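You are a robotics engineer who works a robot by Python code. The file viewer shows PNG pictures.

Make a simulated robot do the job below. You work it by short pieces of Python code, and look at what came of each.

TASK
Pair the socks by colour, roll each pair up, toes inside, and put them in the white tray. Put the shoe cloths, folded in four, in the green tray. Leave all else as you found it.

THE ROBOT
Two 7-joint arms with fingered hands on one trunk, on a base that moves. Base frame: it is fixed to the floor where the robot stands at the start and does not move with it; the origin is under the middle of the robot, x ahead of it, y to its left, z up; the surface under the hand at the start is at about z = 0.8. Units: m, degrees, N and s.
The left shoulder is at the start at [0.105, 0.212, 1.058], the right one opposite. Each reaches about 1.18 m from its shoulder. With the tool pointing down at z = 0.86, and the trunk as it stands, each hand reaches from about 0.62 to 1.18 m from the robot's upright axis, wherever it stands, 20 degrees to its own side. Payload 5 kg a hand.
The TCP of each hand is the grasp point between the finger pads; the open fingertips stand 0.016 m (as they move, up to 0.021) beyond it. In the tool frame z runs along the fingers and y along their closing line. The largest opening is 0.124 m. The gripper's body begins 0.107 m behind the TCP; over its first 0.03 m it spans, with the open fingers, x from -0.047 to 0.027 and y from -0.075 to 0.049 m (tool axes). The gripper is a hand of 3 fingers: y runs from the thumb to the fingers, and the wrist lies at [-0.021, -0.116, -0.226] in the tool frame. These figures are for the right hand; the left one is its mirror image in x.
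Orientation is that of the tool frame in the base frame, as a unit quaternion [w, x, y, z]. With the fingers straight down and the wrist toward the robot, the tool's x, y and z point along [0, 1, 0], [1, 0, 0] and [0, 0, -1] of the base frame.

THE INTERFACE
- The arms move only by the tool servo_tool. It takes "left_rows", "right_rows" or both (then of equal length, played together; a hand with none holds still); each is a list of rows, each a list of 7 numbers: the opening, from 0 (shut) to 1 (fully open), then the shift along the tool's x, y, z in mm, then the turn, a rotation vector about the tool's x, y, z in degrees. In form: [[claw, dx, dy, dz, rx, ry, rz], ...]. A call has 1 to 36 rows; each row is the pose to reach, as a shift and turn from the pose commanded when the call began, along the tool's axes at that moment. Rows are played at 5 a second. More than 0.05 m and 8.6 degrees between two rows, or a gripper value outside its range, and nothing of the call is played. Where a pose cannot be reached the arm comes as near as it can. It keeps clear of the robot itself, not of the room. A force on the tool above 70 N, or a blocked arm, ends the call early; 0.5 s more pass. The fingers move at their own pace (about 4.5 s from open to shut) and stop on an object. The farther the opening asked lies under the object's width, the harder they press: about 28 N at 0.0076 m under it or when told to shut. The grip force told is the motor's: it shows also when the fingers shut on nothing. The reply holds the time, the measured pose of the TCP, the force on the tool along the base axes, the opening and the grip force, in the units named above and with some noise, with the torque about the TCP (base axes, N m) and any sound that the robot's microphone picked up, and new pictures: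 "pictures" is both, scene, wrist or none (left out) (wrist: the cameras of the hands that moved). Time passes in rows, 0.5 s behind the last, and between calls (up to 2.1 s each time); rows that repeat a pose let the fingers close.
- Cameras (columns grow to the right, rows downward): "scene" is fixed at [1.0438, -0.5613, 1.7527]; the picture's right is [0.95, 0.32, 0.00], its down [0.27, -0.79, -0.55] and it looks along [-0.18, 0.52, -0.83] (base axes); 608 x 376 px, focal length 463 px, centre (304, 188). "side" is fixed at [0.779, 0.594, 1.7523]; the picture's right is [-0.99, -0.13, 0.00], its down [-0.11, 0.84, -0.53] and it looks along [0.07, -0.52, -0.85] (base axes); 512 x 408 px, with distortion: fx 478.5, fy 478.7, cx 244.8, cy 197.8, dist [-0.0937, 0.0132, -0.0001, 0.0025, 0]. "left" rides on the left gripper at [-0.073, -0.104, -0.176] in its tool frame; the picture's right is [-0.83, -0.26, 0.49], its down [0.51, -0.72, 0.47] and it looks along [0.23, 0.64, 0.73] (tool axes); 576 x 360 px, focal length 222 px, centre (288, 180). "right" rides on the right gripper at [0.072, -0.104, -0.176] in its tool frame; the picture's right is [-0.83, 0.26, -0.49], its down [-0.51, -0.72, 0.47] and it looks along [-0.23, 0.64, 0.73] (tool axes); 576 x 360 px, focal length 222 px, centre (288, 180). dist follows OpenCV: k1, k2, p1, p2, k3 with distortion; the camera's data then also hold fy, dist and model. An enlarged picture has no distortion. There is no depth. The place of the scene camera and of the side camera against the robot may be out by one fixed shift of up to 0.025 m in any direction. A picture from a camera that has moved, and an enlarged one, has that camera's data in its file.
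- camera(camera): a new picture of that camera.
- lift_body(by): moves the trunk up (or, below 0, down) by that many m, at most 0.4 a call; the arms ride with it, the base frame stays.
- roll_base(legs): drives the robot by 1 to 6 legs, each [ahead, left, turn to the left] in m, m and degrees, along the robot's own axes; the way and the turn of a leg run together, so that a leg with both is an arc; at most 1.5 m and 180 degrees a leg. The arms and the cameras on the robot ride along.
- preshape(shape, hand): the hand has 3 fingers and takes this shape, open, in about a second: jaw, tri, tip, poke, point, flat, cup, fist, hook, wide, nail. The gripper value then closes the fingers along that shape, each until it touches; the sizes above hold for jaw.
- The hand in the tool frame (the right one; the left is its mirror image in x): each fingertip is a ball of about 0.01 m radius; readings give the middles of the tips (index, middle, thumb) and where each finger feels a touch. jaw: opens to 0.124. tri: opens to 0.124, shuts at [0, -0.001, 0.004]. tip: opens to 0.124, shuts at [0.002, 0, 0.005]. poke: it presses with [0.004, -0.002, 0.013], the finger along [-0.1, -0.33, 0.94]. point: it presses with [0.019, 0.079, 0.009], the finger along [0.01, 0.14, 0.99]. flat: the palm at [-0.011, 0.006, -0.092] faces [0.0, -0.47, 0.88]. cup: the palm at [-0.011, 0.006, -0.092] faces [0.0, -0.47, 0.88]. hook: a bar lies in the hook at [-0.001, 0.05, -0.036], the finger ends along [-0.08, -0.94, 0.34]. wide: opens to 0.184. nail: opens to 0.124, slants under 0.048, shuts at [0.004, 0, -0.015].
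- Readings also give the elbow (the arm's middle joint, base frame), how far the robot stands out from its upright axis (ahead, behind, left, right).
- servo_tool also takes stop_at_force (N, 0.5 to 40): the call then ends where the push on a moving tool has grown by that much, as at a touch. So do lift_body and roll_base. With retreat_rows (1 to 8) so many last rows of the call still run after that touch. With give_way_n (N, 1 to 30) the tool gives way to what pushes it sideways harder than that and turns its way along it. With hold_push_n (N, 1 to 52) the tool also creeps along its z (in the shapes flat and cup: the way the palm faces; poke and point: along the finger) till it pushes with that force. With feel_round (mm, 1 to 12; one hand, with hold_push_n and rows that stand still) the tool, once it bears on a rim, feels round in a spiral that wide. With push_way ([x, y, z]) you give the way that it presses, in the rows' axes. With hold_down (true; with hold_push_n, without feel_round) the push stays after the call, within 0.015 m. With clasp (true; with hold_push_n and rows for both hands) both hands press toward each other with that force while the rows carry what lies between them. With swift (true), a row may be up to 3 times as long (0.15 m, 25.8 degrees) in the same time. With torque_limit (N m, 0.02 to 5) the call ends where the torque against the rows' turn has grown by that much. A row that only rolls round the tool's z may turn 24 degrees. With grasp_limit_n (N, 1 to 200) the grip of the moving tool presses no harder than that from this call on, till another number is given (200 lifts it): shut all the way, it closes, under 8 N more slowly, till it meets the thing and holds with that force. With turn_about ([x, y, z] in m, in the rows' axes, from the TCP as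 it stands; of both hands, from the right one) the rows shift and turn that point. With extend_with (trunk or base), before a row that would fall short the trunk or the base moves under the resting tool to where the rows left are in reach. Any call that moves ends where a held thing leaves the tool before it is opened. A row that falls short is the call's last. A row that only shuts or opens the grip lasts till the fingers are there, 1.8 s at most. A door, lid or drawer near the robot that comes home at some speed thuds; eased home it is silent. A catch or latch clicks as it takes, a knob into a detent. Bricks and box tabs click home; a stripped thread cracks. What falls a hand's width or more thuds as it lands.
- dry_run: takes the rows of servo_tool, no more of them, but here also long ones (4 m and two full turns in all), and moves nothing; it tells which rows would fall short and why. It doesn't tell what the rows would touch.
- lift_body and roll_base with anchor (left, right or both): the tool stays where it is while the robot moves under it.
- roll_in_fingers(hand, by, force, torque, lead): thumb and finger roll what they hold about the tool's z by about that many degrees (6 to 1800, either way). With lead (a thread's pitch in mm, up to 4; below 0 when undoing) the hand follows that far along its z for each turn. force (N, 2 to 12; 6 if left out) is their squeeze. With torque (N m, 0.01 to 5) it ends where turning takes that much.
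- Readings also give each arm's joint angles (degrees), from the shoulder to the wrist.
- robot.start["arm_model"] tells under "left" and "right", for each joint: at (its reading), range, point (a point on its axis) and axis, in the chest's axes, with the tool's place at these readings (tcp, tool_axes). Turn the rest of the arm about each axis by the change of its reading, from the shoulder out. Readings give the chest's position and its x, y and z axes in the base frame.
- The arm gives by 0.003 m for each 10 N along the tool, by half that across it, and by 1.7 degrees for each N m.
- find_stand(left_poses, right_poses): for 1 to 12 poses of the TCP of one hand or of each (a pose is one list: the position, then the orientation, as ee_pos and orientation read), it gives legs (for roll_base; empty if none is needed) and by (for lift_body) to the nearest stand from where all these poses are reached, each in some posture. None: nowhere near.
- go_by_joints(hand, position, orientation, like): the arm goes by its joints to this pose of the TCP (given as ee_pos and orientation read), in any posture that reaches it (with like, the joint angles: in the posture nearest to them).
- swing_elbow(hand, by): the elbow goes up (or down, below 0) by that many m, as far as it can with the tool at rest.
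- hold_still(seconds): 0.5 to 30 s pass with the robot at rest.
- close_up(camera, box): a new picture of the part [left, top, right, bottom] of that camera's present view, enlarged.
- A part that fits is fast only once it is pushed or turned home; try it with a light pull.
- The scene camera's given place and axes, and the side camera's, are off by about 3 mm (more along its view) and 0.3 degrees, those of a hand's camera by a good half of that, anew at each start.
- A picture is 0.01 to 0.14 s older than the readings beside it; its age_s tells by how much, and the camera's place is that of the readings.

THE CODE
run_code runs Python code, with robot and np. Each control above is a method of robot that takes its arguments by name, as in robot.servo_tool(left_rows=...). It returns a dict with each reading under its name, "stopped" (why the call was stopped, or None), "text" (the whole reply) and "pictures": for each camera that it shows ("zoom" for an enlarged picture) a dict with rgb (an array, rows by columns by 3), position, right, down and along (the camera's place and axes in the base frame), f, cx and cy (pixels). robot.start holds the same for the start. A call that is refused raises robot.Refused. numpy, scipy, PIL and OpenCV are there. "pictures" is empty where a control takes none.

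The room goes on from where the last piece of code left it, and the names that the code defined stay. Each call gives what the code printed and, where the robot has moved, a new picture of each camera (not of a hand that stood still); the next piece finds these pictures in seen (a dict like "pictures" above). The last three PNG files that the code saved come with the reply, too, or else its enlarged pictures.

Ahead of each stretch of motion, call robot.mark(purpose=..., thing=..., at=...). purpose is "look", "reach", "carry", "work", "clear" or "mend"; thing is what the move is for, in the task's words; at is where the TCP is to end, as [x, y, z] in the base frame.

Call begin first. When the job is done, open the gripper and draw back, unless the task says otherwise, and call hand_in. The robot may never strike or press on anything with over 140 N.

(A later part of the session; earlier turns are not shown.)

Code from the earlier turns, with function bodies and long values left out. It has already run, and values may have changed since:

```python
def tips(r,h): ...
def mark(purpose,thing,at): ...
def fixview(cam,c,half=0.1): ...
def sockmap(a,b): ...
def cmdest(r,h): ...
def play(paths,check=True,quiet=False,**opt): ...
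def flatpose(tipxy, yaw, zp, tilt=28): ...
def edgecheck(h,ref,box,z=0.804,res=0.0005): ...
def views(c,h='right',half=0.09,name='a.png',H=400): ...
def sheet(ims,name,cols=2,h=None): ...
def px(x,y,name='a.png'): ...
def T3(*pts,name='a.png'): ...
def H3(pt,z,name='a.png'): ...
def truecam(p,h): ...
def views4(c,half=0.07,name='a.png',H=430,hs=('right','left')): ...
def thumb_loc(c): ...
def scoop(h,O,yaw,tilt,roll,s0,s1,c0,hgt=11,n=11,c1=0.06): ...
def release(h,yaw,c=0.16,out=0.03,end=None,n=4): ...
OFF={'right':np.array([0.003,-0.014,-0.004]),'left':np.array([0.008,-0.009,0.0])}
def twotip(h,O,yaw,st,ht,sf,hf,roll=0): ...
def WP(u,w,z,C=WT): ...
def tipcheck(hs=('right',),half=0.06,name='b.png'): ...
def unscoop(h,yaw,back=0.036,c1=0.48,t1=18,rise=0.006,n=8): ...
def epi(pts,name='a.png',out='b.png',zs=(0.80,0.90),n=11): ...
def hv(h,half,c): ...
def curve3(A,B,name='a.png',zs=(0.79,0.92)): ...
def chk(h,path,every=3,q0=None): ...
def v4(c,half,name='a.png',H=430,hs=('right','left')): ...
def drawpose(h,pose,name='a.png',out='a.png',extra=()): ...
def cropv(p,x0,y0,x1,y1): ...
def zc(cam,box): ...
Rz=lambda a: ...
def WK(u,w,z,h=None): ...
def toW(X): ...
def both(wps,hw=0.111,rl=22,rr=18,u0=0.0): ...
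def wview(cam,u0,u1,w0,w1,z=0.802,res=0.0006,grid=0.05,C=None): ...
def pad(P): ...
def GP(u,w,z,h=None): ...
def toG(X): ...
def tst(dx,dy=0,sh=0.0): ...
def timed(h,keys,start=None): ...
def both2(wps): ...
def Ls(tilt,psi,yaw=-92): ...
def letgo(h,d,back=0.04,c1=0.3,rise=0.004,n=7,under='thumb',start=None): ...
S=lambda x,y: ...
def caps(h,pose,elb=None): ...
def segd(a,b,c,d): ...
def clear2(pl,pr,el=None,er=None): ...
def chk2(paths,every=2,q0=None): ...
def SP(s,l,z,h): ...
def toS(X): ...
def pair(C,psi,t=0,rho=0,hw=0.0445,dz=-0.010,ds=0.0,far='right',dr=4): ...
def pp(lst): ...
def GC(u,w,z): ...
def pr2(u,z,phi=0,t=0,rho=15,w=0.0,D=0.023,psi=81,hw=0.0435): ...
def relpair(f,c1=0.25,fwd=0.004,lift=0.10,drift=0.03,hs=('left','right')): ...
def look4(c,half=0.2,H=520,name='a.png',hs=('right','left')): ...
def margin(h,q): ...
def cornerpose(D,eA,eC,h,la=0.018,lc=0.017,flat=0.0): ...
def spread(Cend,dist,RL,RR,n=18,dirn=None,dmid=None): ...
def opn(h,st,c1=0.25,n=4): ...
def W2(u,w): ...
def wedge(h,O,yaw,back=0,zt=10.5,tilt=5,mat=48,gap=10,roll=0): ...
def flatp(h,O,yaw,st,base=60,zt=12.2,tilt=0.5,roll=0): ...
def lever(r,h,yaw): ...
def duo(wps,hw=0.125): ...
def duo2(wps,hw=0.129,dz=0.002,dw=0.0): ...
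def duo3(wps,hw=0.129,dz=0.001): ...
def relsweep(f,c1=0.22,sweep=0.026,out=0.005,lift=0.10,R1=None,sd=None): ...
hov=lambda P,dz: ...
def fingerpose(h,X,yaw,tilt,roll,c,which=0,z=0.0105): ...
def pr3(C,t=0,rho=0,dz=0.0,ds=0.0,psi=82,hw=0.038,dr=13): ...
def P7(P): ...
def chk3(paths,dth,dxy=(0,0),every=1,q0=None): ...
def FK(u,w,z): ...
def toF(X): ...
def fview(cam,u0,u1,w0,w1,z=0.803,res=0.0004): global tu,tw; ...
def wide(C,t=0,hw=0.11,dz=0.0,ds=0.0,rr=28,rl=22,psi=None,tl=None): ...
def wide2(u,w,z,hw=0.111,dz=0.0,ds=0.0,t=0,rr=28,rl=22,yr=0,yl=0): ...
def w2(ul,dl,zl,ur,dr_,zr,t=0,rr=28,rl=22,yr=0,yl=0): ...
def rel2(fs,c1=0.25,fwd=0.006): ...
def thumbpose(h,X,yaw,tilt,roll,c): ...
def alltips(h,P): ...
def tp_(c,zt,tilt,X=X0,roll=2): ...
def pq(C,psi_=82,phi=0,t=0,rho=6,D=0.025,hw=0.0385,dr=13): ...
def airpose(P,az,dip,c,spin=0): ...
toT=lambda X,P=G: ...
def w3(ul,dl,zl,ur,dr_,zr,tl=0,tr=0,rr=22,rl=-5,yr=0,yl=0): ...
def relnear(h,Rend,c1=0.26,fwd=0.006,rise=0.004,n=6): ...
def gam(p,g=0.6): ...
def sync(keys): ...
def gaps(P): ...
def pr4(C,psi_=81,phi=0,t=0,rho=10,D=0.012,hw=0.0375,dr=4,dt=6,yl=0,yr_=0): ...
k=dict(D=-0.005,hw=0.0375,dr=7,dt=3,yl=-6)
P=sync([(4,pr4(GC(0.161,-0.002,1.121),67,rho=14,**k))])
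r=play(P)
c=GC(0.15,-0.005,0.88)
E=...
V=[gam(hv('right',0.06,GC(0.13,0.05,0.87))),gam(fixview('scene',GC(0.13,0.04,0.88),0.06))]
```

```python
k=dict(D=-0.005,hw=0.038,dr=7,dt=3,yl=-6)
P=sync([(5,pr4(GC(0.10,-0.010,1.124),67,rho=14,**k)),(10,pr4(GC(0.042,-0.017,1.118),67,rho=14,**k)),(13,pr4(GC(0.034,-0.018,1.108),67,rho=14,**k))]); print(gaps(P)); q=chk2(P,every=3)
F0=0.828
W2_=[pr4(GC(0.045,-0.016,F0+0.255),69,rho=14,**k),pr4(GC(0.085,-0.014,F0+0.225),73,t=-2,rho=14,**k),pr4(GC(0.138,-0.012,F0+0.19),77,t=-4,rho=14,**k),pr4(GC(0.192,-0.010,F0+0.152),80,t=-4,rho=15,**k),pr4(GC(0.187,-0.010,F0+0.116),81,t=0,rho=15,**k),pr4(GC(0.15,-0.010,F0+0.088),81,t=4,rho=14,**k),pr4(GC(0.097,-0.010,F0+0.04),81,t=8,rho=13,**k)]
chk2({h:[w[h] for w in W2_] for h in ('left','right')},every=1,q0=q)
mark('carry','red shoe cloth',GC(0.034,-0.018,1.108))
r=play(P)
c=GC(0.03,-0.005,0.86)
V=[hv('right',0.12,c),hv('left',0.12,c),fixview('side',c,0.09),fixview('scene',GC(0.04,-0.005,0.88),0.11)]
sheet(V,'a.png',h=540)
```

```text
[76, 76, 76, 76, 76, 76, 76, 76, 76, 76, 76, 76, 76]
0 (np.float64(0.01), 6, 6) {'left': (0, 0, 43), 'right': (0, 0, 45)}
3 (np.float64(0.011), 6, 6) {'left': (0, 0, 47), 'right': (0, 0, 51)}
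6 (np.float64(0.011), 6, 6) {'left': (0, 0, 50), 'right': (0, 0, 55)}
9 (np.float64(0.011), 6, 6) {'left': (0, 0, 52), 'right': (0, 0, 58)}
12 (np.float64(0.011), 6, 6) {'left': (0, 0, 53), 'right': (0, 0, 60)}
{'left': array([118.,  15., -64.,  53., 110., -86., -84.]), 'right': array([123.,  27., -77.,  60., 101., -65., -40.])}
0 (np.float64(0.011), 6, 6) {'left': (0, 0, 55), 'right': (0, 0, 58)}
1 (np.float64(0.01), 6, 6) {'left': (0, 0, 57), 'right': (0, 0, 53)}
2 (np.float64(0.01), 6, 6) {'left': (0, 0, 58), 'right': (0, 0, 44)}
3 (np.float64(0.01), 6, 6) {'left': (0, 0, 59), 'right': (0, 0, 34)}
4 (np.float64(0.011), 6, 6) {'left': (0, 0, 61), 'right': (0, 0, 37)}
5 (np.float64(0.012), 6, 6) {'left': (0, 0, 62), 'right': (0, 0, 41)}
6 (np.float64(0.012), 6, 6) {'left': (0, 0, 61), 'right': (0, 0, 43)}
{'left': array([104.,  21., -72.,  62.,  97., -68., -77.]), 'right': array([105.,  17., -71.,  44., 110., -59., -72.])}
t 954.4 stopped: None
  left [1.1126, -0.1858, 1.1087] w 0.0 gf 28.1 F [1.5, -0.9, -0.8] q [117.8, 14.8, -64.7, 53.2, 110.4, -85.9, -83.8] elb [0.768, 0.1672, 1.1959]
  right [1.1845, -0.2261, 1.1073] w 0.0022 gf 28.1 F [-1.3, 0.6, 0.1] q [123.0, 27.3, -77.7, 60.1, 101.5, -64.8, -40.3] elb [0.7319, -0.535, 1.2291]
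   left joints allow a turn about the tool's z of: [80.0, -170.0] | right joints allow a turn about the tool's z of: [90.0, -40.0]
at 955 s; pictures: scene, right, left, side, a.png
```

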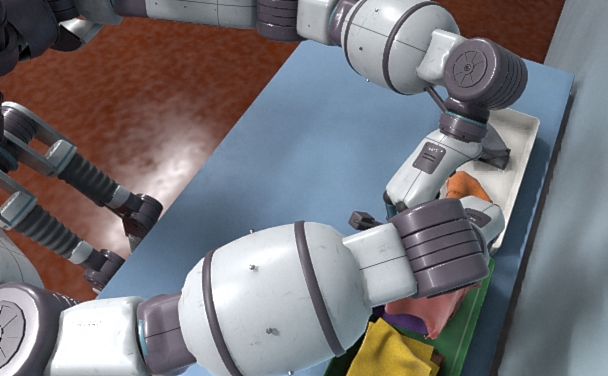

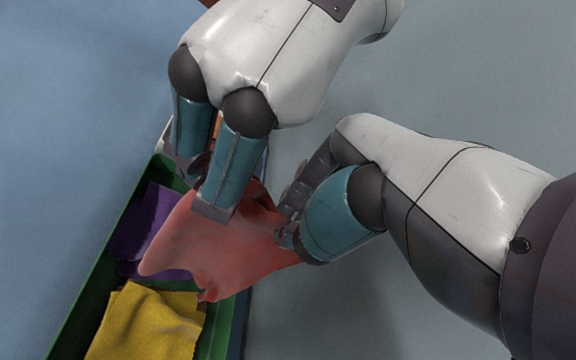

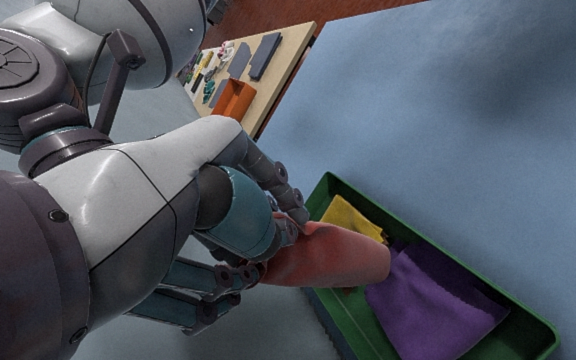

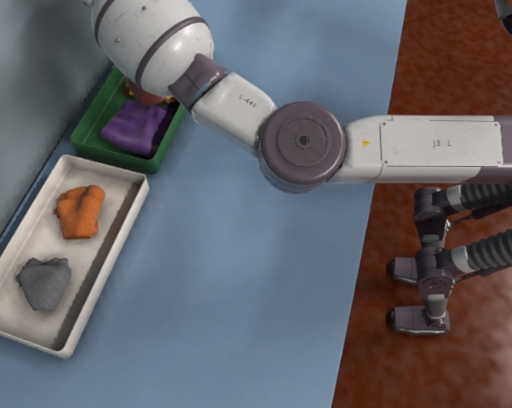

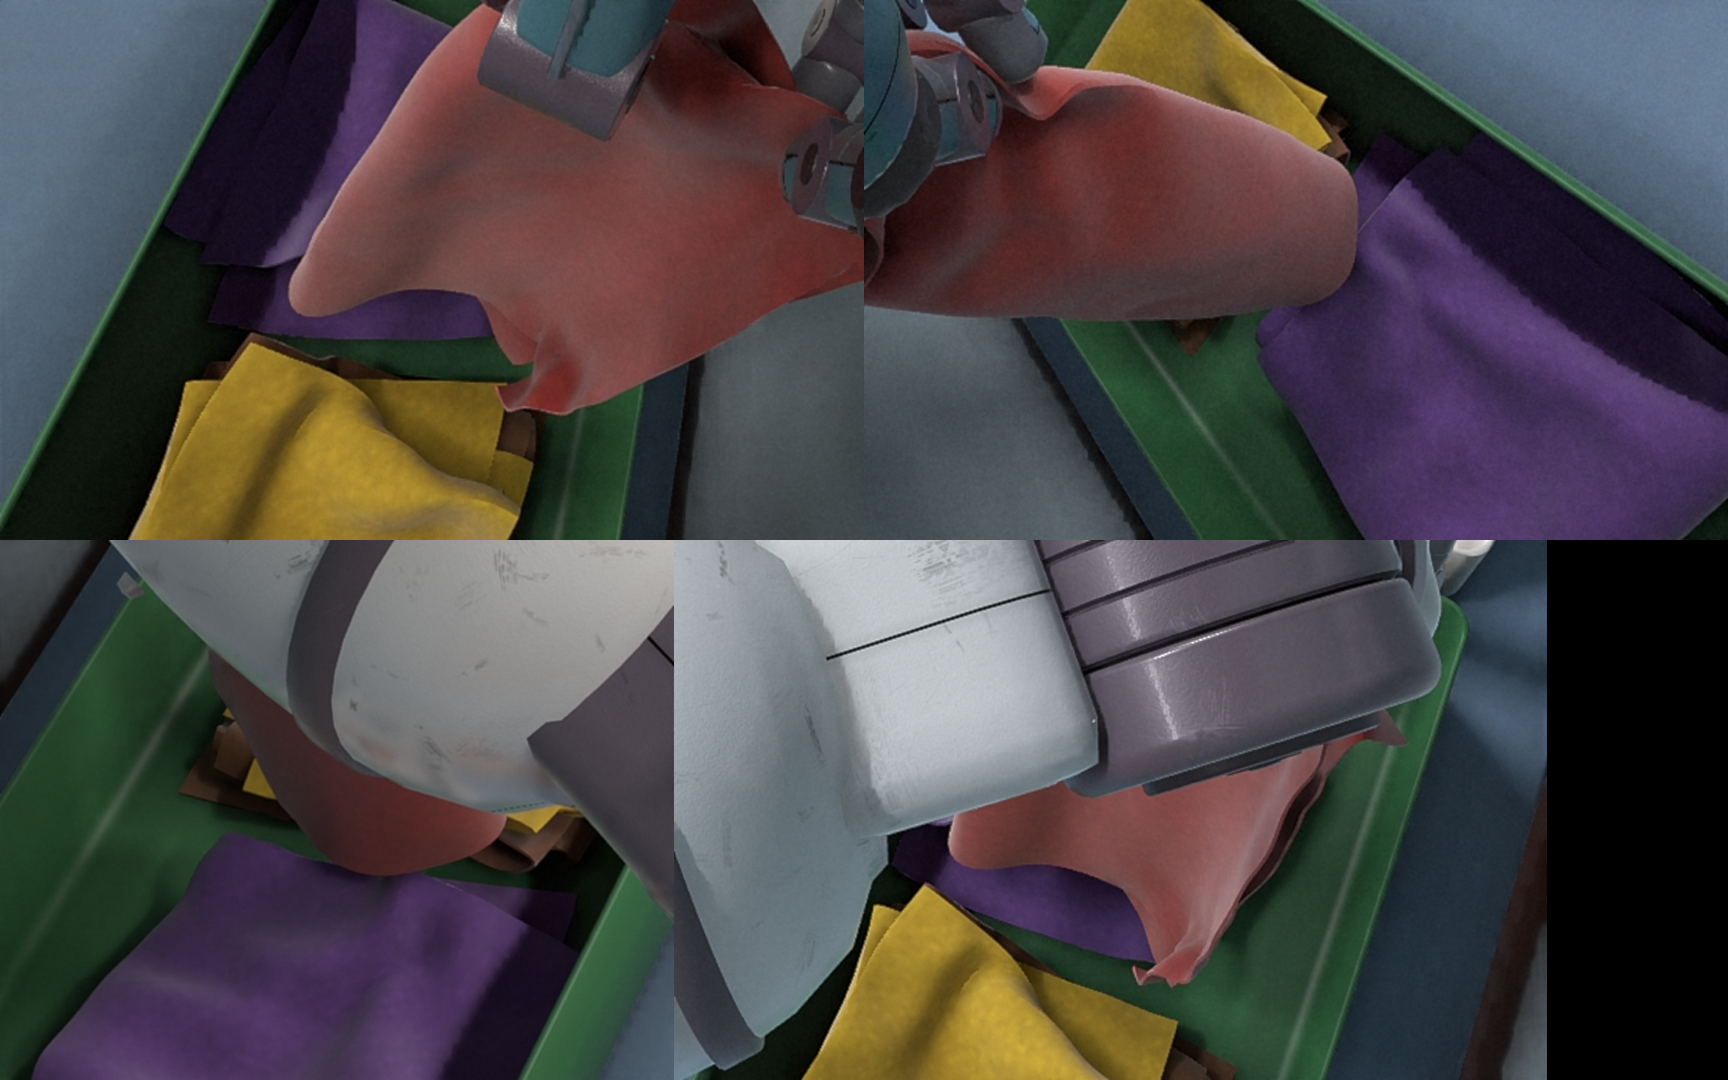

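```python
E=curve3([(322,853),(345,869),(385,876),(430,871),(470,862),(500,838)],[(1240,313),(1290,308),(1325,300),(1348,280),(1357,240),(1356,195),(1345,168)],zs=(0.82,0.90))
print([toG(x).round().tolist() for x in E])
X,e=T3((226,833),(1258,330)); print('purple corner',toG(X),e)
E=curve3([(450,885),(490,903),(540,928)],[(1362,232),(1410,178),(1440,150)],zs=(0.80,0.87)); print([toG(x).round().tolist() for x in E])
for z in (0.83,0.837,0.845): print(z,toG(H3((270,845),z)),toG(H3((320,860),z)),toG(H3((430,875),z)))
```

```text
(322, 853) [([1.168, -0.206, 0.853], 0.1)]
(345, 869) [([1.161, -0.205, 0.847], 0.3)]
(385, 876) [([1.148, -0.208, 0.843], 0.3)]
(430, 871) [([1.134, -0.214, 0.841], 0.8)]
(470, 862) [([1.123, -0.224, 0.837], 0.3)]
(500, 838) [([1.113, -0.231, 0.842], 4.8)]
[[44.0, -3.0, 54.0], [44.0, -10.0, 48.0], [39.0, -22.0, 44.0], [31.0, -35.0, 41.0], [20.0, -45.0, 37.0], [11.0, -53.0, 42.0]]
purple corner [20.3 45.6 24.5] [0.0042 0.0042]
(450, 885) [([1.126, -0.21, 0.84], 0.8)]
(490, 903) [([1.113, -0.21, 0.833], 0.3)]
(540, 928) [([1.097, -0.21, 0.822], 0.3)]
[[34.0, -44.0, 40.0], [32.0, -56.0, 33.0], [29.0, -72.0, 22.0]]
0.83 [26.6 29.4 30. ] [28.1  9.7 30. ] [ 23.5 -29.9  30. ]
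0.837 [32.3 25.4 37. ] [33.7  5.8 37. ] [ 29.2 -33.6  37. ]
0.845 [38.7 20.8 45. ] [40.2  1.5 45. ] [ 35.7 -37.6  45. ]
at 955 s; pictures: none, as the robot has not moved
```

```python
k=dict(D=-0.005,hw=0.038,dr=7,dt=3,yl=-6)
k2=dict(k,yl=-4)
keys=[(2,pr4(GC(0.039,-0.017,1.098),67,rho=14,**k)),(4,pr4(GC(0.053,-0.016,F0+0.251),68,t=-1,rho=14,**k)),(7,pr4(GC(0.090,-0.014,F0+0.221),72,t=-3,rho=14,**k)),(11,pr4(GC(0.141,-0.012,F0+0.186),76,t=-5,rho=14,**k2))]
P=sync(keys); print(gaps(P)); q=chk2(P,every=3)
mark('work','red shoe cloth',GC(0.141,-0.012,F0+0.186))
r=play(P)
c=GC(0.07,-0.005,0.86)
V=[hv('right',0.12,c),hv('left',0.12,c),fixview('side',c,0.10),fixview('scene',GC(0.07,-0.005,0.87),0.11)]
sheet(V,'a.png',h=540)
```

```text
[76, 76, 76, 76, 76, 76, 76, 76, 76, 76, 76]
0 (np.float64(0.011), 6, 6) {'left': (0, 0, 53), 'right': (0, 0, 60)}
3 (np.float64(0.01), 6, 6) {'left': (0, 0, 54), 'right': (0, 0, 58)}
6 (np.float64(0.01), 6, 6) {'left': (0, 0, 56), 'right': (0, 0, 52)}
9 (np.float64(0.01), 6, 6) {'left': (0, 0, 58), 'right': (0, 0, 45)}
10 (np.float64(0.01), 6, 6) {'left': (0, 0, 58), 'right': (0, 0, 44)}
{'left': array([109.,  25., -63.,  59., 110., -78., -83.]), 'right': array([119.,  12., -80.,  44., 101., -65., -52.])}
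t 957.6 stopped: None
  left [1.1326, -0.0872, 1.0137] w 0.0 gf 28.1 F [1.1, -0.2, -0.4] q [109.2, 25.1, -63.6, 58.9, 110.8, -77.6, -83.1] elb [0.7398, 0.25, 1.13]
  right [1.2082, -0.1152, 1.0132] w 0.0022 gf 27.5 F [-1.3, -0.2, 0.1] q [118.8, 12.1, -78.7, 44.5, 100.4, -65.4, -51.3] elb [0.768, -0.413, 1.1959]
   left joints allow a turn about the tool's z of: [90.0, -160.0] | right joints allow a turn about the tool's z of: [90.0, -20.0]
at 958 s; pictures: scene, right, left, side, a.png
```

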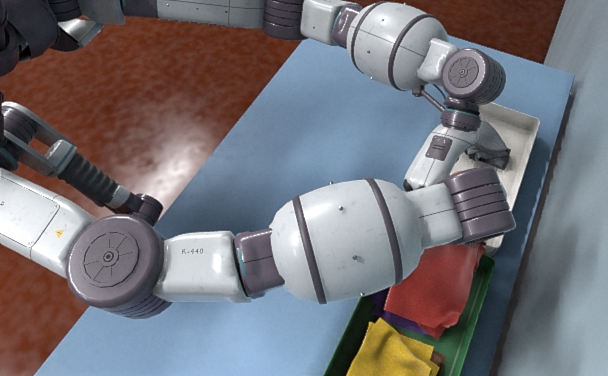

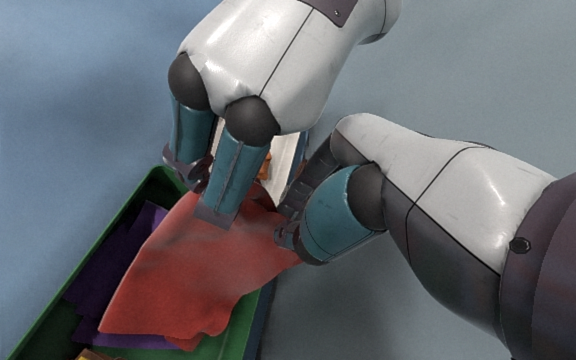

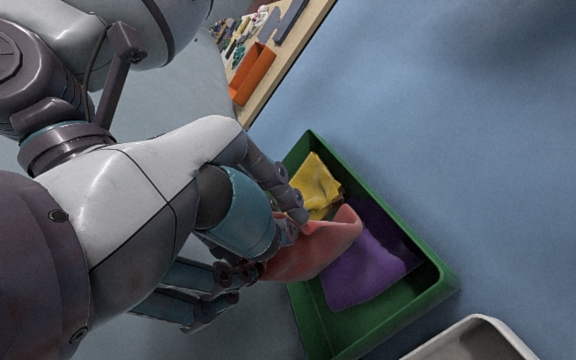

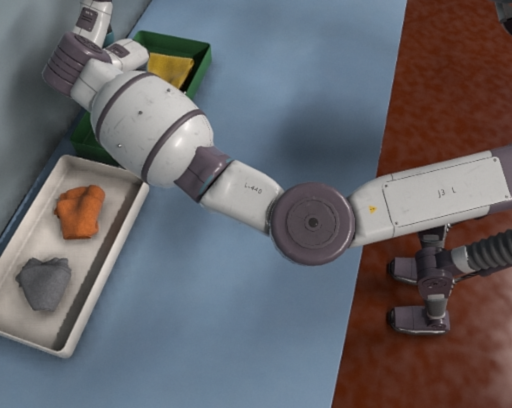

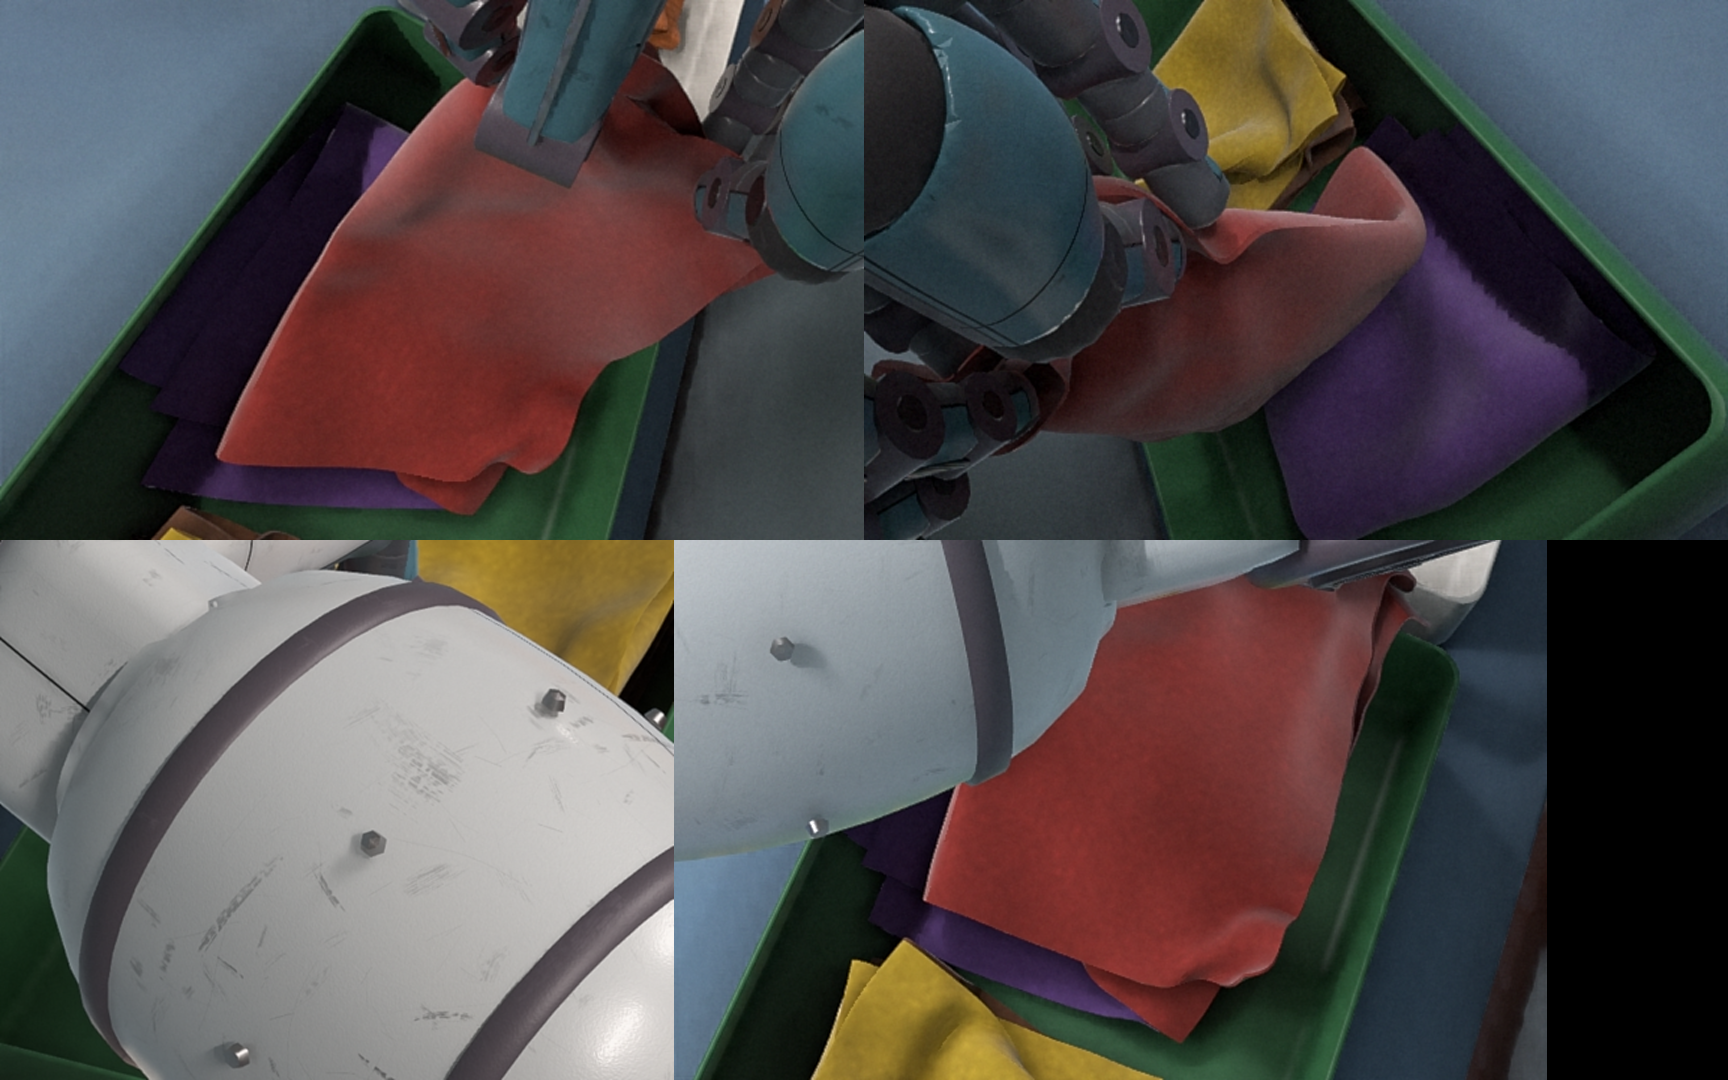

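```python
for nm,pts in [('tube corner',((218,458),(924,901))),('tube corner L',((1362,148),(924,901))),('bot corner',((471,514),(1182,1042))),('notch',((395,472),(1084,963))),('top corner',((530,473),(1237,985))),('bot side',((499,480),(1215,990)))]:
    X,e=T3(*pts); print(nm,toG(X),e)
E=curve3([(250,385),(290,305),(335,232),(380,170),(425,115)],[(1362,148),(1395,175),(1418,205),(1422,228),(1400,222),(1340,217),(1270,212),(1225,208)],zs=(0.82,1.0)); print([toG(x).round().tolist() for x in E])
E=curve3([(570,437),(582,398),(608,362),(660,338),(715,300)],[(1272,968),(1296,918),(1325,850),(1345,770),(1360,700),(1378,630)],zs=(0.81,1.0)); print([toG(x).round().tolist() for x in E])
```

```text
tube corner [ 17.6 -57.7  21.7] [0.0016 0.0016]
tube corner L [ 16.9 -55.5  25.3] [0.0038 0.0038]
bot corner [15.6 58.  10.5] [0.0006 0.0006]
notch [25.  11.3 19.3] [0.0016 0.0016]
top corner [37.4 67.5 39.1] [0.0011 0.0011]
bot side [32.8 59.2 31. ] [0.0014 0.0014]
(250, 385) [([1.109, -0.197, 0.846], 4.0), ([1.109, -0.197, 0.847], 3.9), ([1.109, -0.197, 0.848], 3.8)]
(290, 305) [([1.111, -0.168, 0.852], 0.5), ([1.11, -0.168, 0.853], 0.1), ([1.11, -0.168, 0.854], 0.6)]
(335, 232) [([1.114, -0.139, 0.868], 0.5)]
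(380, 170) [([1.115, -0.122, 0.916], 0.4)]
(425, 115) [([1.117, -0.109, 0.953], 0.5)]
[[44.0, -62.0, 46.0], [73.0, -65.0, 52.0], [102.0, -67.0, 68.0], [119.0, -68.0, 116.0], [132.0, -68.0, 154.0]]
(570, 437) [([1.248, -0.206, 0.853], 0.6)]
(582, 398) [([1.253, -0.189, 0.848], 0.3)]
(608, 362) [([1.254, -0.172, 0.866], 0.4)]
(660, 338) [([1.244, -0.163, 0.928], 0.5)]
(715, 300) [([1.236, -0.152, 0.977], 1.1)]
[[56.0, 76.0, 54.0], [74.0, 78.0, 48.0], [91.0, 78.0, 66.0], [98.0, 66.0, 128.0], [108.0, 56.0, 177.0]]
at 958 s; pictures: none, as the robot has not moved
```

```python
k2=dict(D=-0.004,hw=0.038,dr=7,dt=3,yl=-3); k3=dict(k2,yl=0,dt=2)
keys=[(3,pr4(GC(0.171,-0.007,F0+0.153),79,t=-5,rho=14,**k2)),(6,pr4(GC(0.167,-0.003,F0+0.119),81,t=-1,rho=14,**k2)),(9,pr4(GC(0.131,-0.002,F0+0.092),81,t=4,rho=13,**k3)),(12,pr4(GC(0.100,-0.002,F0+0.066),81,t=8,rho=12,**k3))]
P=sync(keys); print(gaps(P)); q=chk2(P,every=3)
mark('work','red shoe cloth',GC(0.10,-0.002,F0+0.066))
r=play(P)
c=GC(0.09,0.0,0.85)
V=[hv('right',0.11,c),hv('left',0.11,c),fixview('side',c,0.09),fixview('scene',c,0.10)]
sheet(V,'a.png',h=540)
for h in ('left','right'): print(h,[toG(a-OFF[h]) for a in tips(r,h)])
```

```text
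[76, 76, 76, 76, 76, 76, 76, 76, 76, 76, 76, 76]
0 (np.float64(0.01), 6, 6) {'left': (0, 0, 59), 'right': (0, 0, 42)}
3 (np.float64(0.01), 6, 6) {'left': (0, 0, 59), 'right': (0, 0, 34)}
6 (np.float64(0.011), 6, 6) {'left': (0, 0, 61), 'right': (0, 0, 35)}
9 (np.float64(0.011), 6, 6) {'left': (0, 0, 62), 'right': (0, 0, 39)}
11 (np.float64(0.011), 6, 6) {'left': (0, 0, 62), 'right': (0, 0, 39)}
{'left': array([107.,  21., -74.,  62.,  96., -67., -69.]), 'right': array([107.,  15., -70.,  40., 109., -62., -71.])}
t 960.9 stopped: None
  left [1.1367, -0.1312, 0.895] w 0.0 gf 27.7 F [1.5, 0.0, -0.2] q [106.9, 20.9, -73.2, 61.9, 95.1, -68.1, -69.4] elb [0.747, 0.2151, 1.1039]
  right [1.2135, -0.1535, 0.8926] w 0.0022 gf 28.2 F [-1.7, 0.0, -0.1] q [107.5, 15.1, -71.7, 39.6, 110.8, -61.1, -71.6] elb [0.755, -0.438, 1.1069]
   left joints allow a turn about the tool's z of: [80.0, -130.0] | right joints allow a turn about the tool's z of: [80.0, -10.0]
left [array([ 96.7, -51.1,  84.6]), array([ 91.2, -22.2,  90.5]), array([106.1, -35.2,  92.2])]
right [array([111.2,  29.5,  91.3]), array([110.6,  52.5,  94.4]), array([91.6, 36.3, 91.9])]
at 961 s; pictures: scene, right, left, side, a.png
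```

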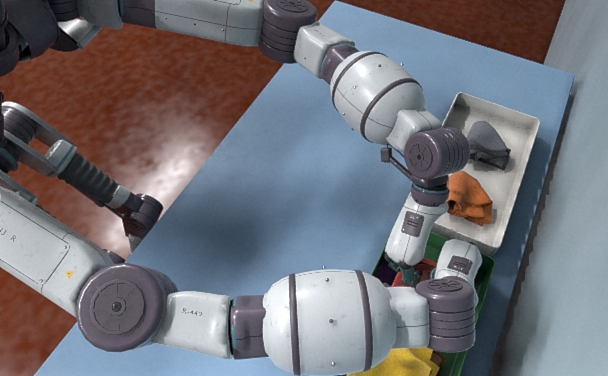

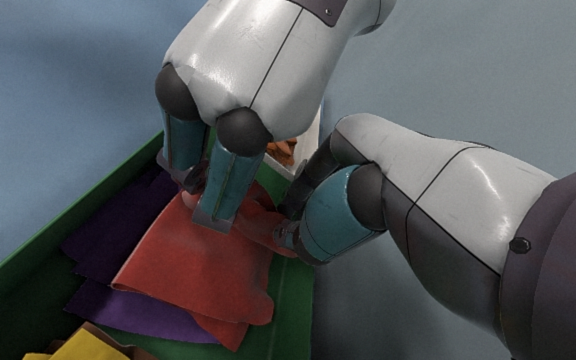

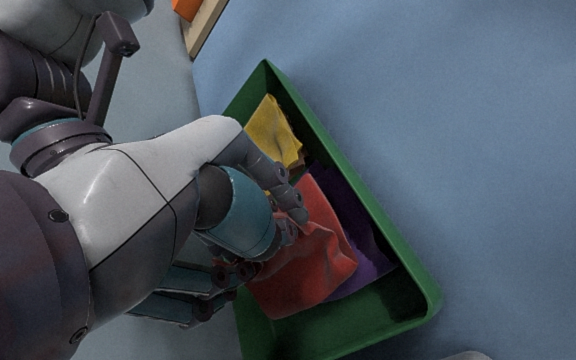

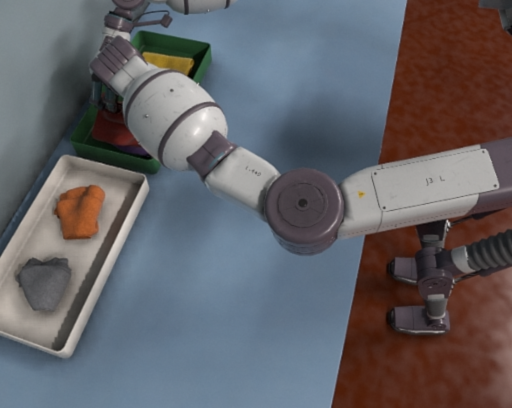

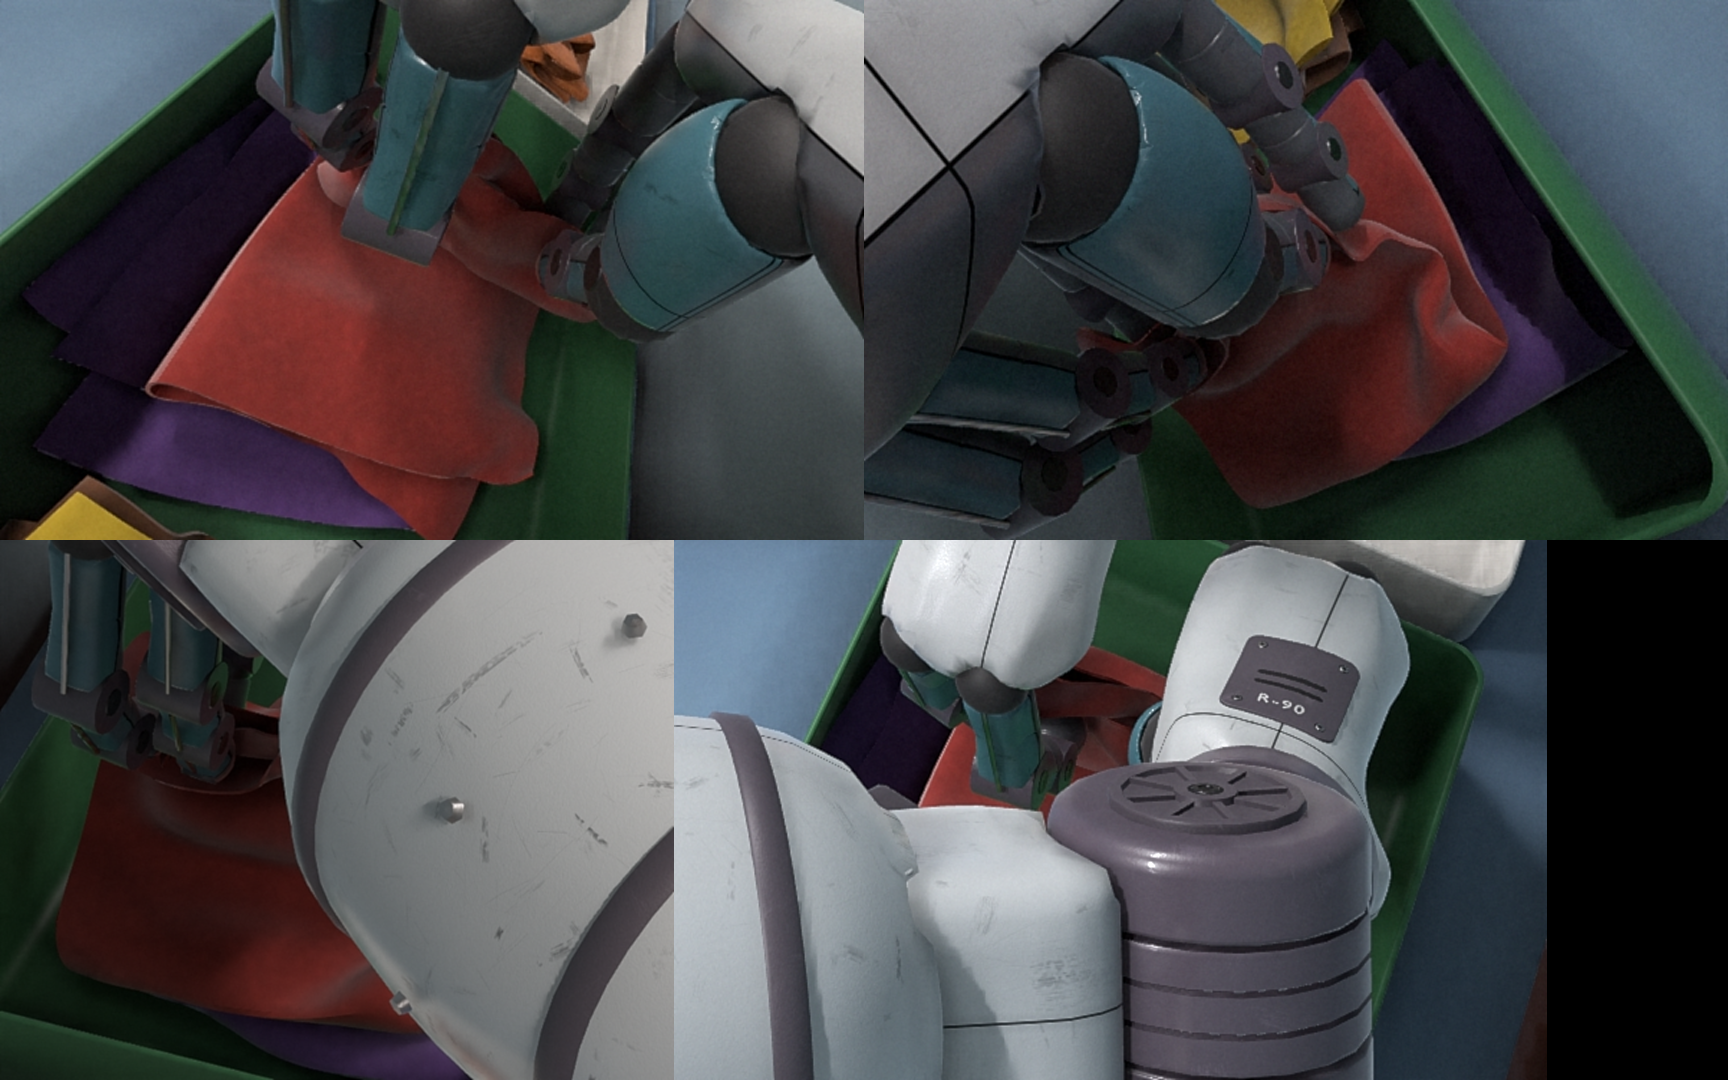

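```python
X,e=T3((1252,503),(62,962)); print('far loop corner',toG(X),e)
E=curve3([(120,985),(200,1008),(300,1020),(400,1032)],[(1252,503),(1300,498),(1350,480),(1392,460),(1440,425),(1480,385),(1506,348)],zs=(0.80,0.89)); print([toG(x).round().tolist() for x in E])
X,e=T3((148,390),(1360,80)); print('tube corner',toG(X),e)
for z in (0.83,0.84,0.85): print(z,'near loop corner',toG(H3((1506,345),z)),'kink',toG(H3((1445,255),z+0.03)))
E=curve3([(1445,255),(1400,232),(1365,215)],[(345,205),(325,195),(318,175),(325,160)],zs=(0.83,0.92)); print([toG(x).round().tolist() for x in E])
V=[gam(hv('left',0.06,GC(0.13,-0.04,0.86))),gam(hv('right',0.06,GC(0.10,0.0,0.88))),gam(fixview('side',GC(0.11,0.04,0.88),0.05)),gam(fixview('scene',GC(0.11,-0.01,0.89),0.05))]
sheet(V,'b.png',h=520)
```

```text
far loop corner [154.8  84.9  20.9] [0.0039 0.0039]
(120, 985) [([1.247, -0.101, 0.818], 0.4)]
(200, 1008) [([1.216, -0.094, 0.82], 0.4)]
(300, 1020) [([1.178, -0.088, 0.827], 0.4)]
(400, 1032) [([1.145, -0.092, 0.821], 0.7)]
[[160.0, 59.0, 18.0], [162.0, 27.0, 20.0], [162.0, -11.0, 27.0], [153.0, -43.0, 22.0]]
tube corner [ 23.3 -57.7  28.7] [0.0027 0.0027]
0.83 near loop corner [149.8 -57.7  30. ] kink [122.9 -66.8  60. ]
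0.84 near loop corner [151.6 -62.1  40. ] kink [126.3 -71.4  70. ]
0.85 near loop corner [153.4 -66.4  50. ] kink [129.8 -75.9  80. ]
(1445, 255) [([1.125, -0.126, 0.84], 1.5)]
(1400, 232) [([1.133, -0.144, 0.843], 0.6)]
(1365, 215) [([1.135, -0.152, 0.855], 0.5)]
[[116.0, -58.0, 40.0], [100.0, -47.0, 43.0], [92.0, -43.0, 56.0]]
at 961 s; pictures: b.png
```

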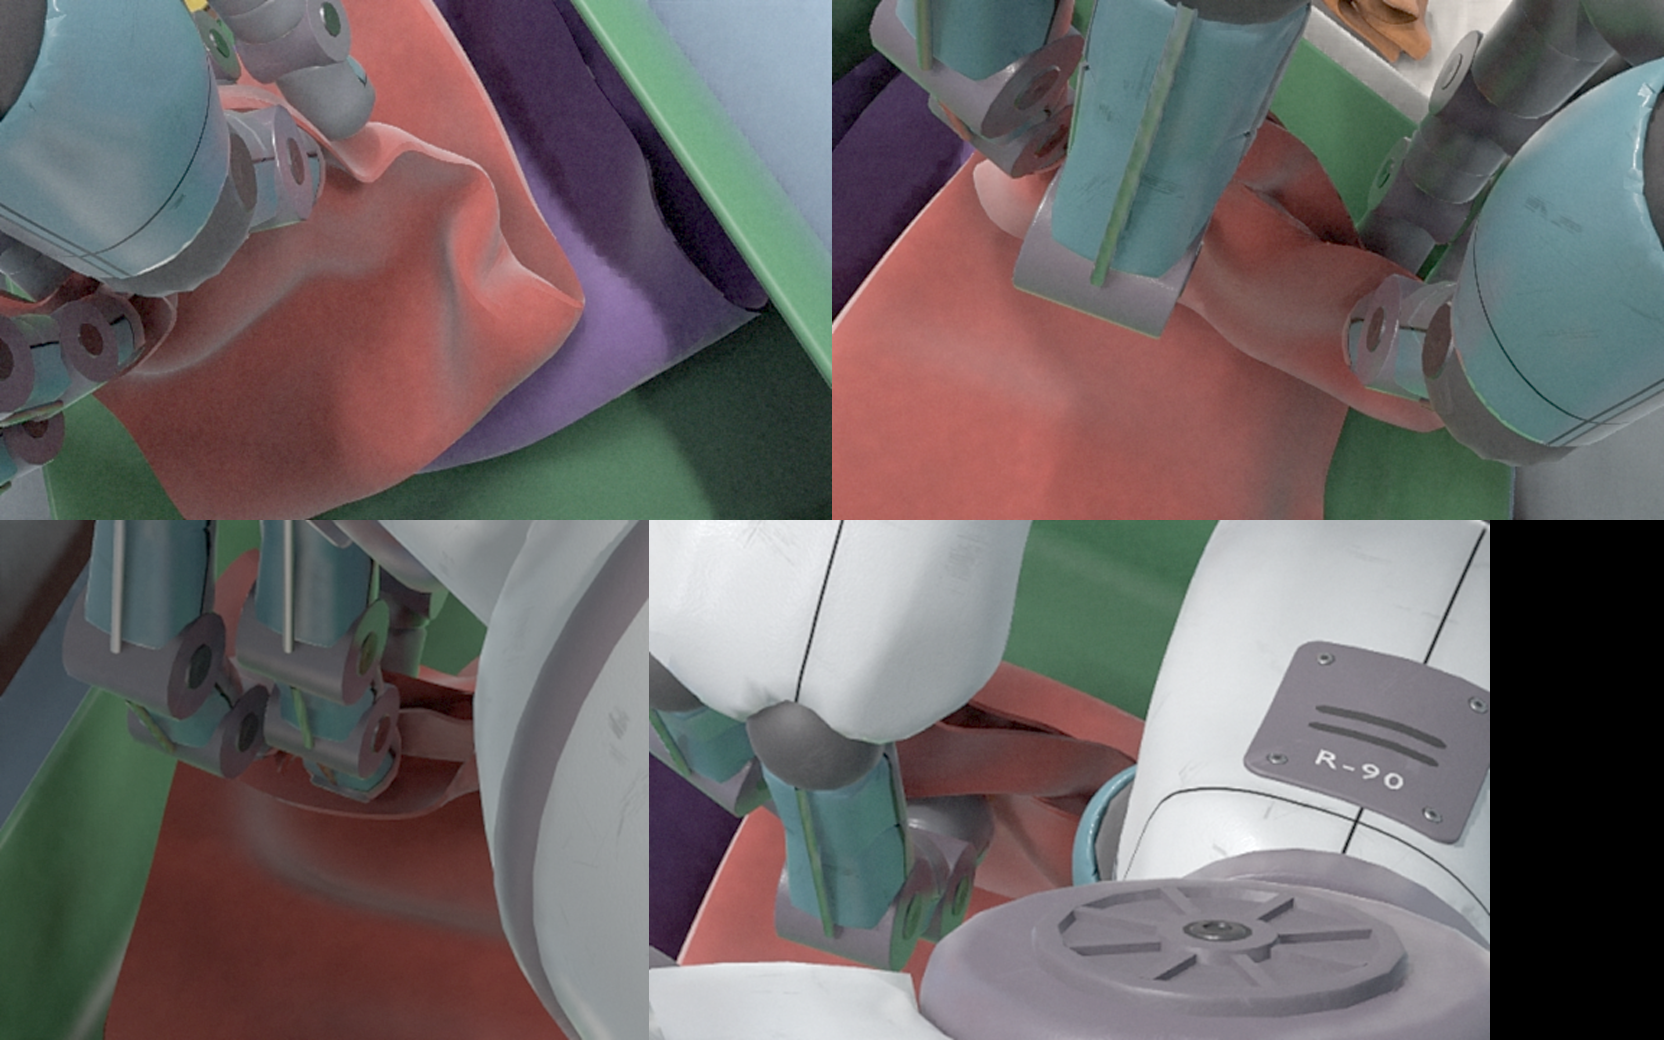

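```python
k3=dict(D=-0.002,hw=0.038,dr=7,dt=1,yl=0)
keys=[(3,pr4(GC(0.076,-0.001,0.880),81,t=12,rho=11,**k3)),(6,pr4(GC(0.054,0.0,0.866),81,t=17,rho=10,**k3))]
P=sync(keys); print(gaps(P)); q=chk2(P,every=2)
mark('work','red shoe cloth',GC(0.054,0.0,0.866))
r=play(P)
c=GC(0.08,0.0,0.845)
V=[hv('right',0.11,c),hv('left',0.11,c),fixview('side',c,0.09),fixview('scene',c,0.10)]
sheet([gam(v,0.8) for v in V],'a.png',h=540)
for h in ('left','right'): print(h,[toG(a-OFF[h]) for a in tips(r,h)])
```

```text
[76, 76, 76, 76, 76, 76]
0 (np.float64(0.011), 6, 6) {'left': (0, 0, 61), 'right': (0, 0, 39)}
2 (np.float64(0.011), 6, 6) {'left': (0, 0, 60), 'right': (0, 0, 38)}
4 (np.float64(0.011), 6, 6) {'left': (0, 0, 58), 'right': (0, 0, 37)}
5 (np.float64(0.011), 6, 6) {'left': (0, 0, 58), 'right': (0, 0, 36)}
{'left': array([109.,  14., -79.,  58.,  89., -70., -63.]), 'right': array([103.,  18., -66.,  37., 117., -64., -81.])}
t 962.7 stopped: None
  left [1.1307, -0.1779, 0.8686] w 0.0 gf 27.9 F [1.7, -0.4, -0.4] q [109.3, 13.7, -79.7, 57.9, 89.0, -69.9, -63.3] elb [0.7631, 0.1549, 1.1171]
  right [1.2077, -0.2, 0.8643] w 0.0022 gf 27.8 F [-1.6, 0.0, 0.0] q [102.7, 17.9, -64.8, 37.0, 116.2, -63.9, -80.3] elb [0.7409, -0.4632, 1.0741]
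   left joints allow a turn about the tool's z of: [40.0, -130.0] | right joints allow a turn about the tool's z of: [40.0, -10.0]
left [array([ 50.8, -50.1,  58. ]), array([ 44.8, -21. ,  61.8]), array([ 58.9, -34. ,  66.5])]
right [array([64.8, 30.6, 64.8]), array([64. , 53.7, 67. ]), array([45.3, 37.7, 62.4])]
at 963 s; pictures: scene, right, left, side, a.png
```

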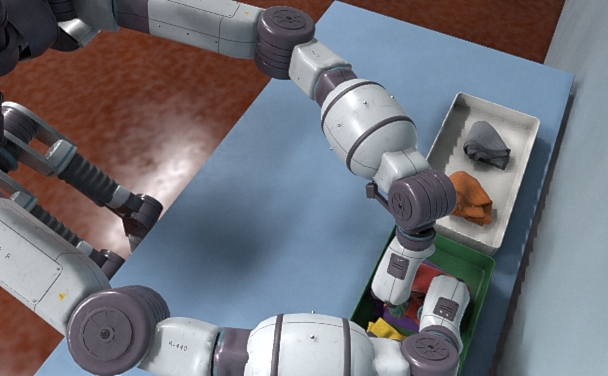

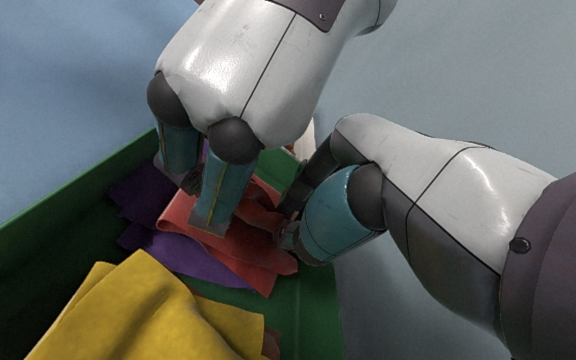

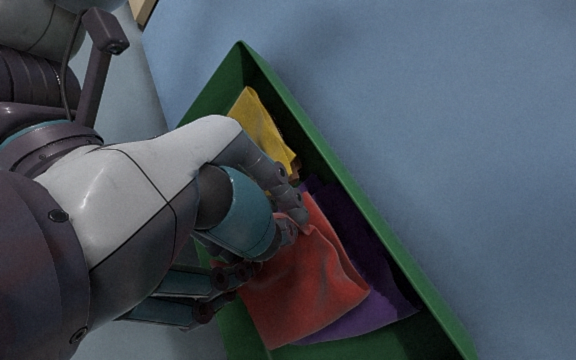

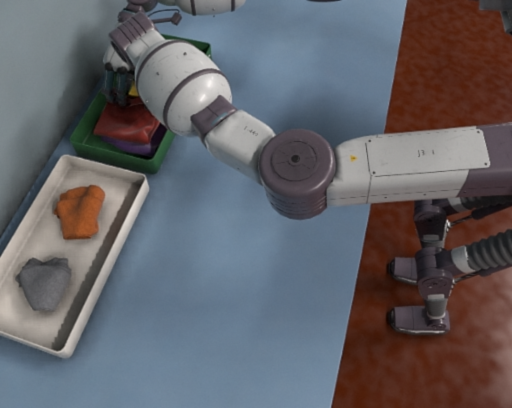

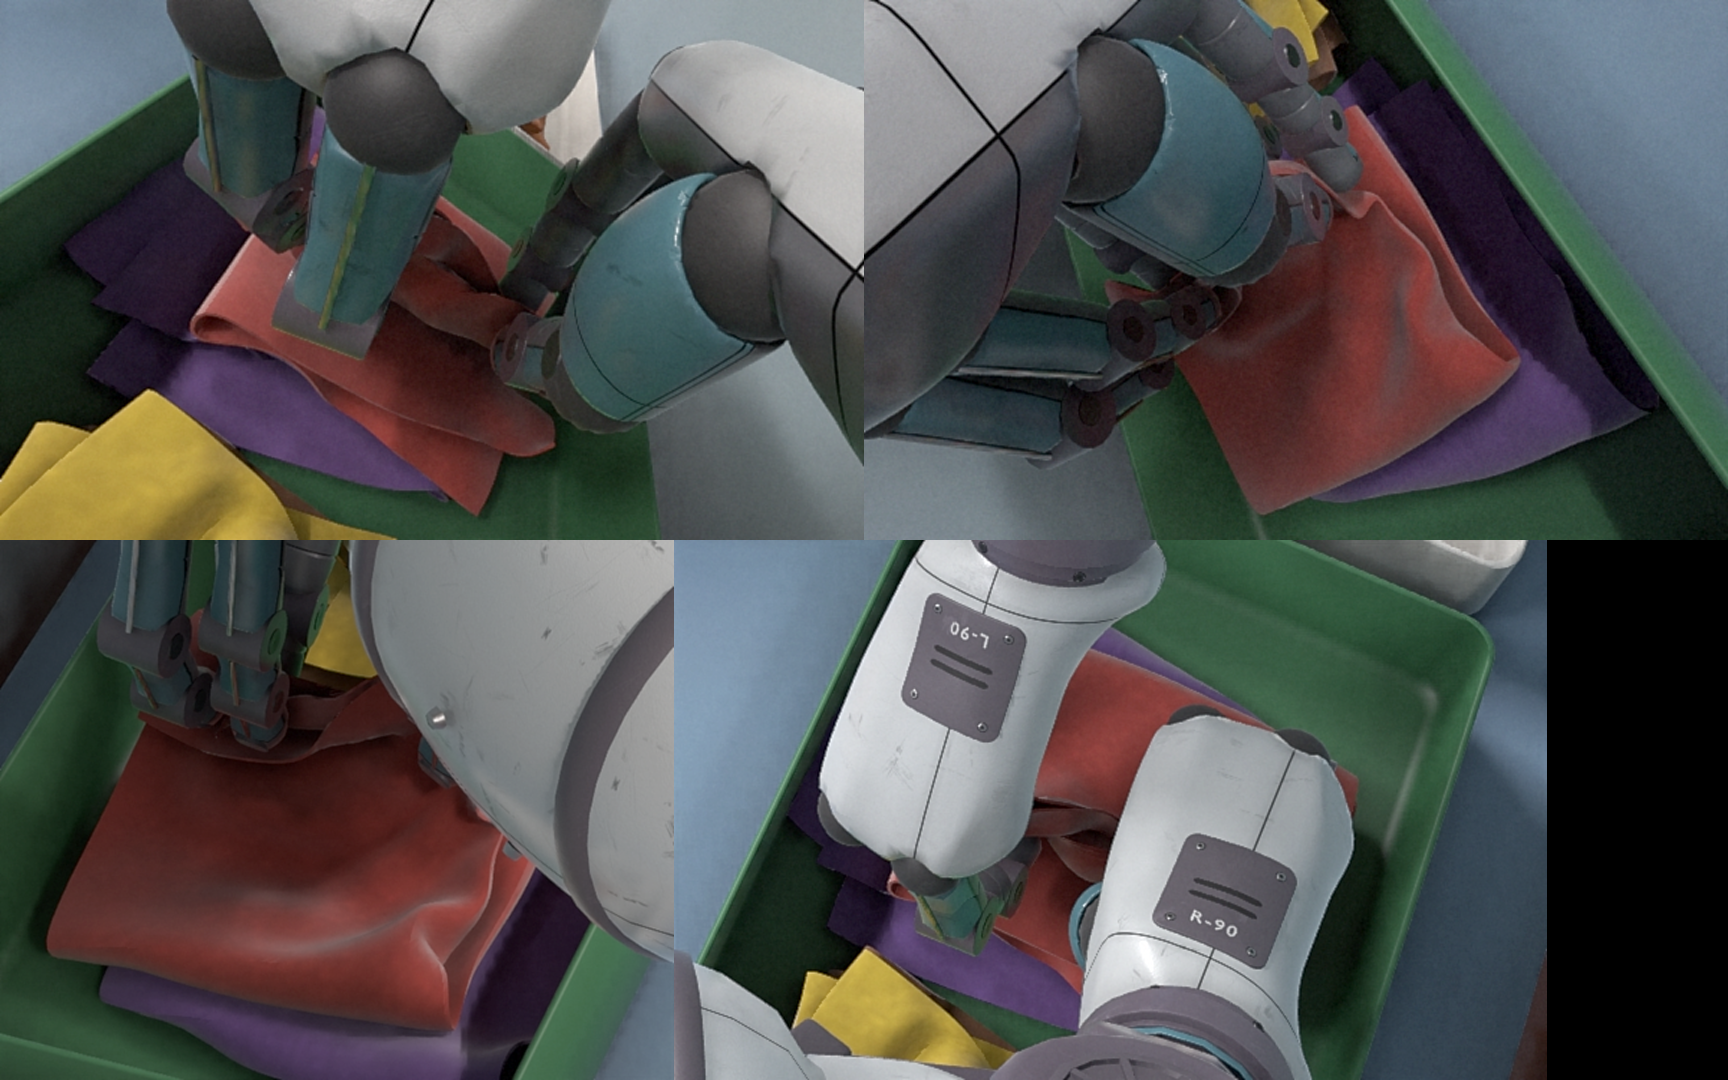

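```python
for nm,pts in [('far loop',((1262,513),(50,948))),('near loop',((1520,362),(455,1028))),('tube free',((192,328),(890,882))),('far top corner',((1108,288),(140,715)))]:
    X,e=T3(*pts); print(nm,toG(X),e)
print('bot free',toG(H3((479,516),0.81)),'top free',toG(H3((548,452),0.838)))
V=[gam(hv('left',0.04,GC(0.06,0.05,0.86))),gam(hv('right',0.045,GC(0.05,0.02,0.86))),gam(fixview('side',GC(0.06,0.04,0.86),0.035)),gam(fixview('scene',GC(0.05,0.0,0.865),0.04))]
sheet(V,'b.png',h=520)
```

```text
far loop [146.6  82.6  22.9] [0.0001 0.0001]
near loop [137.4 -61.2  21.1] [0.0013 0.0013]
tube free [ 28.5 -61.4  14.3] [0.0007 0.0007]
far top corner [ 34.2 101.4  37.4] [0.0143 0.0143]
bot free [16.2 61.7 10. ] top free [34.5 71.2 38. ]
at 963 s; pictures: b.png
```

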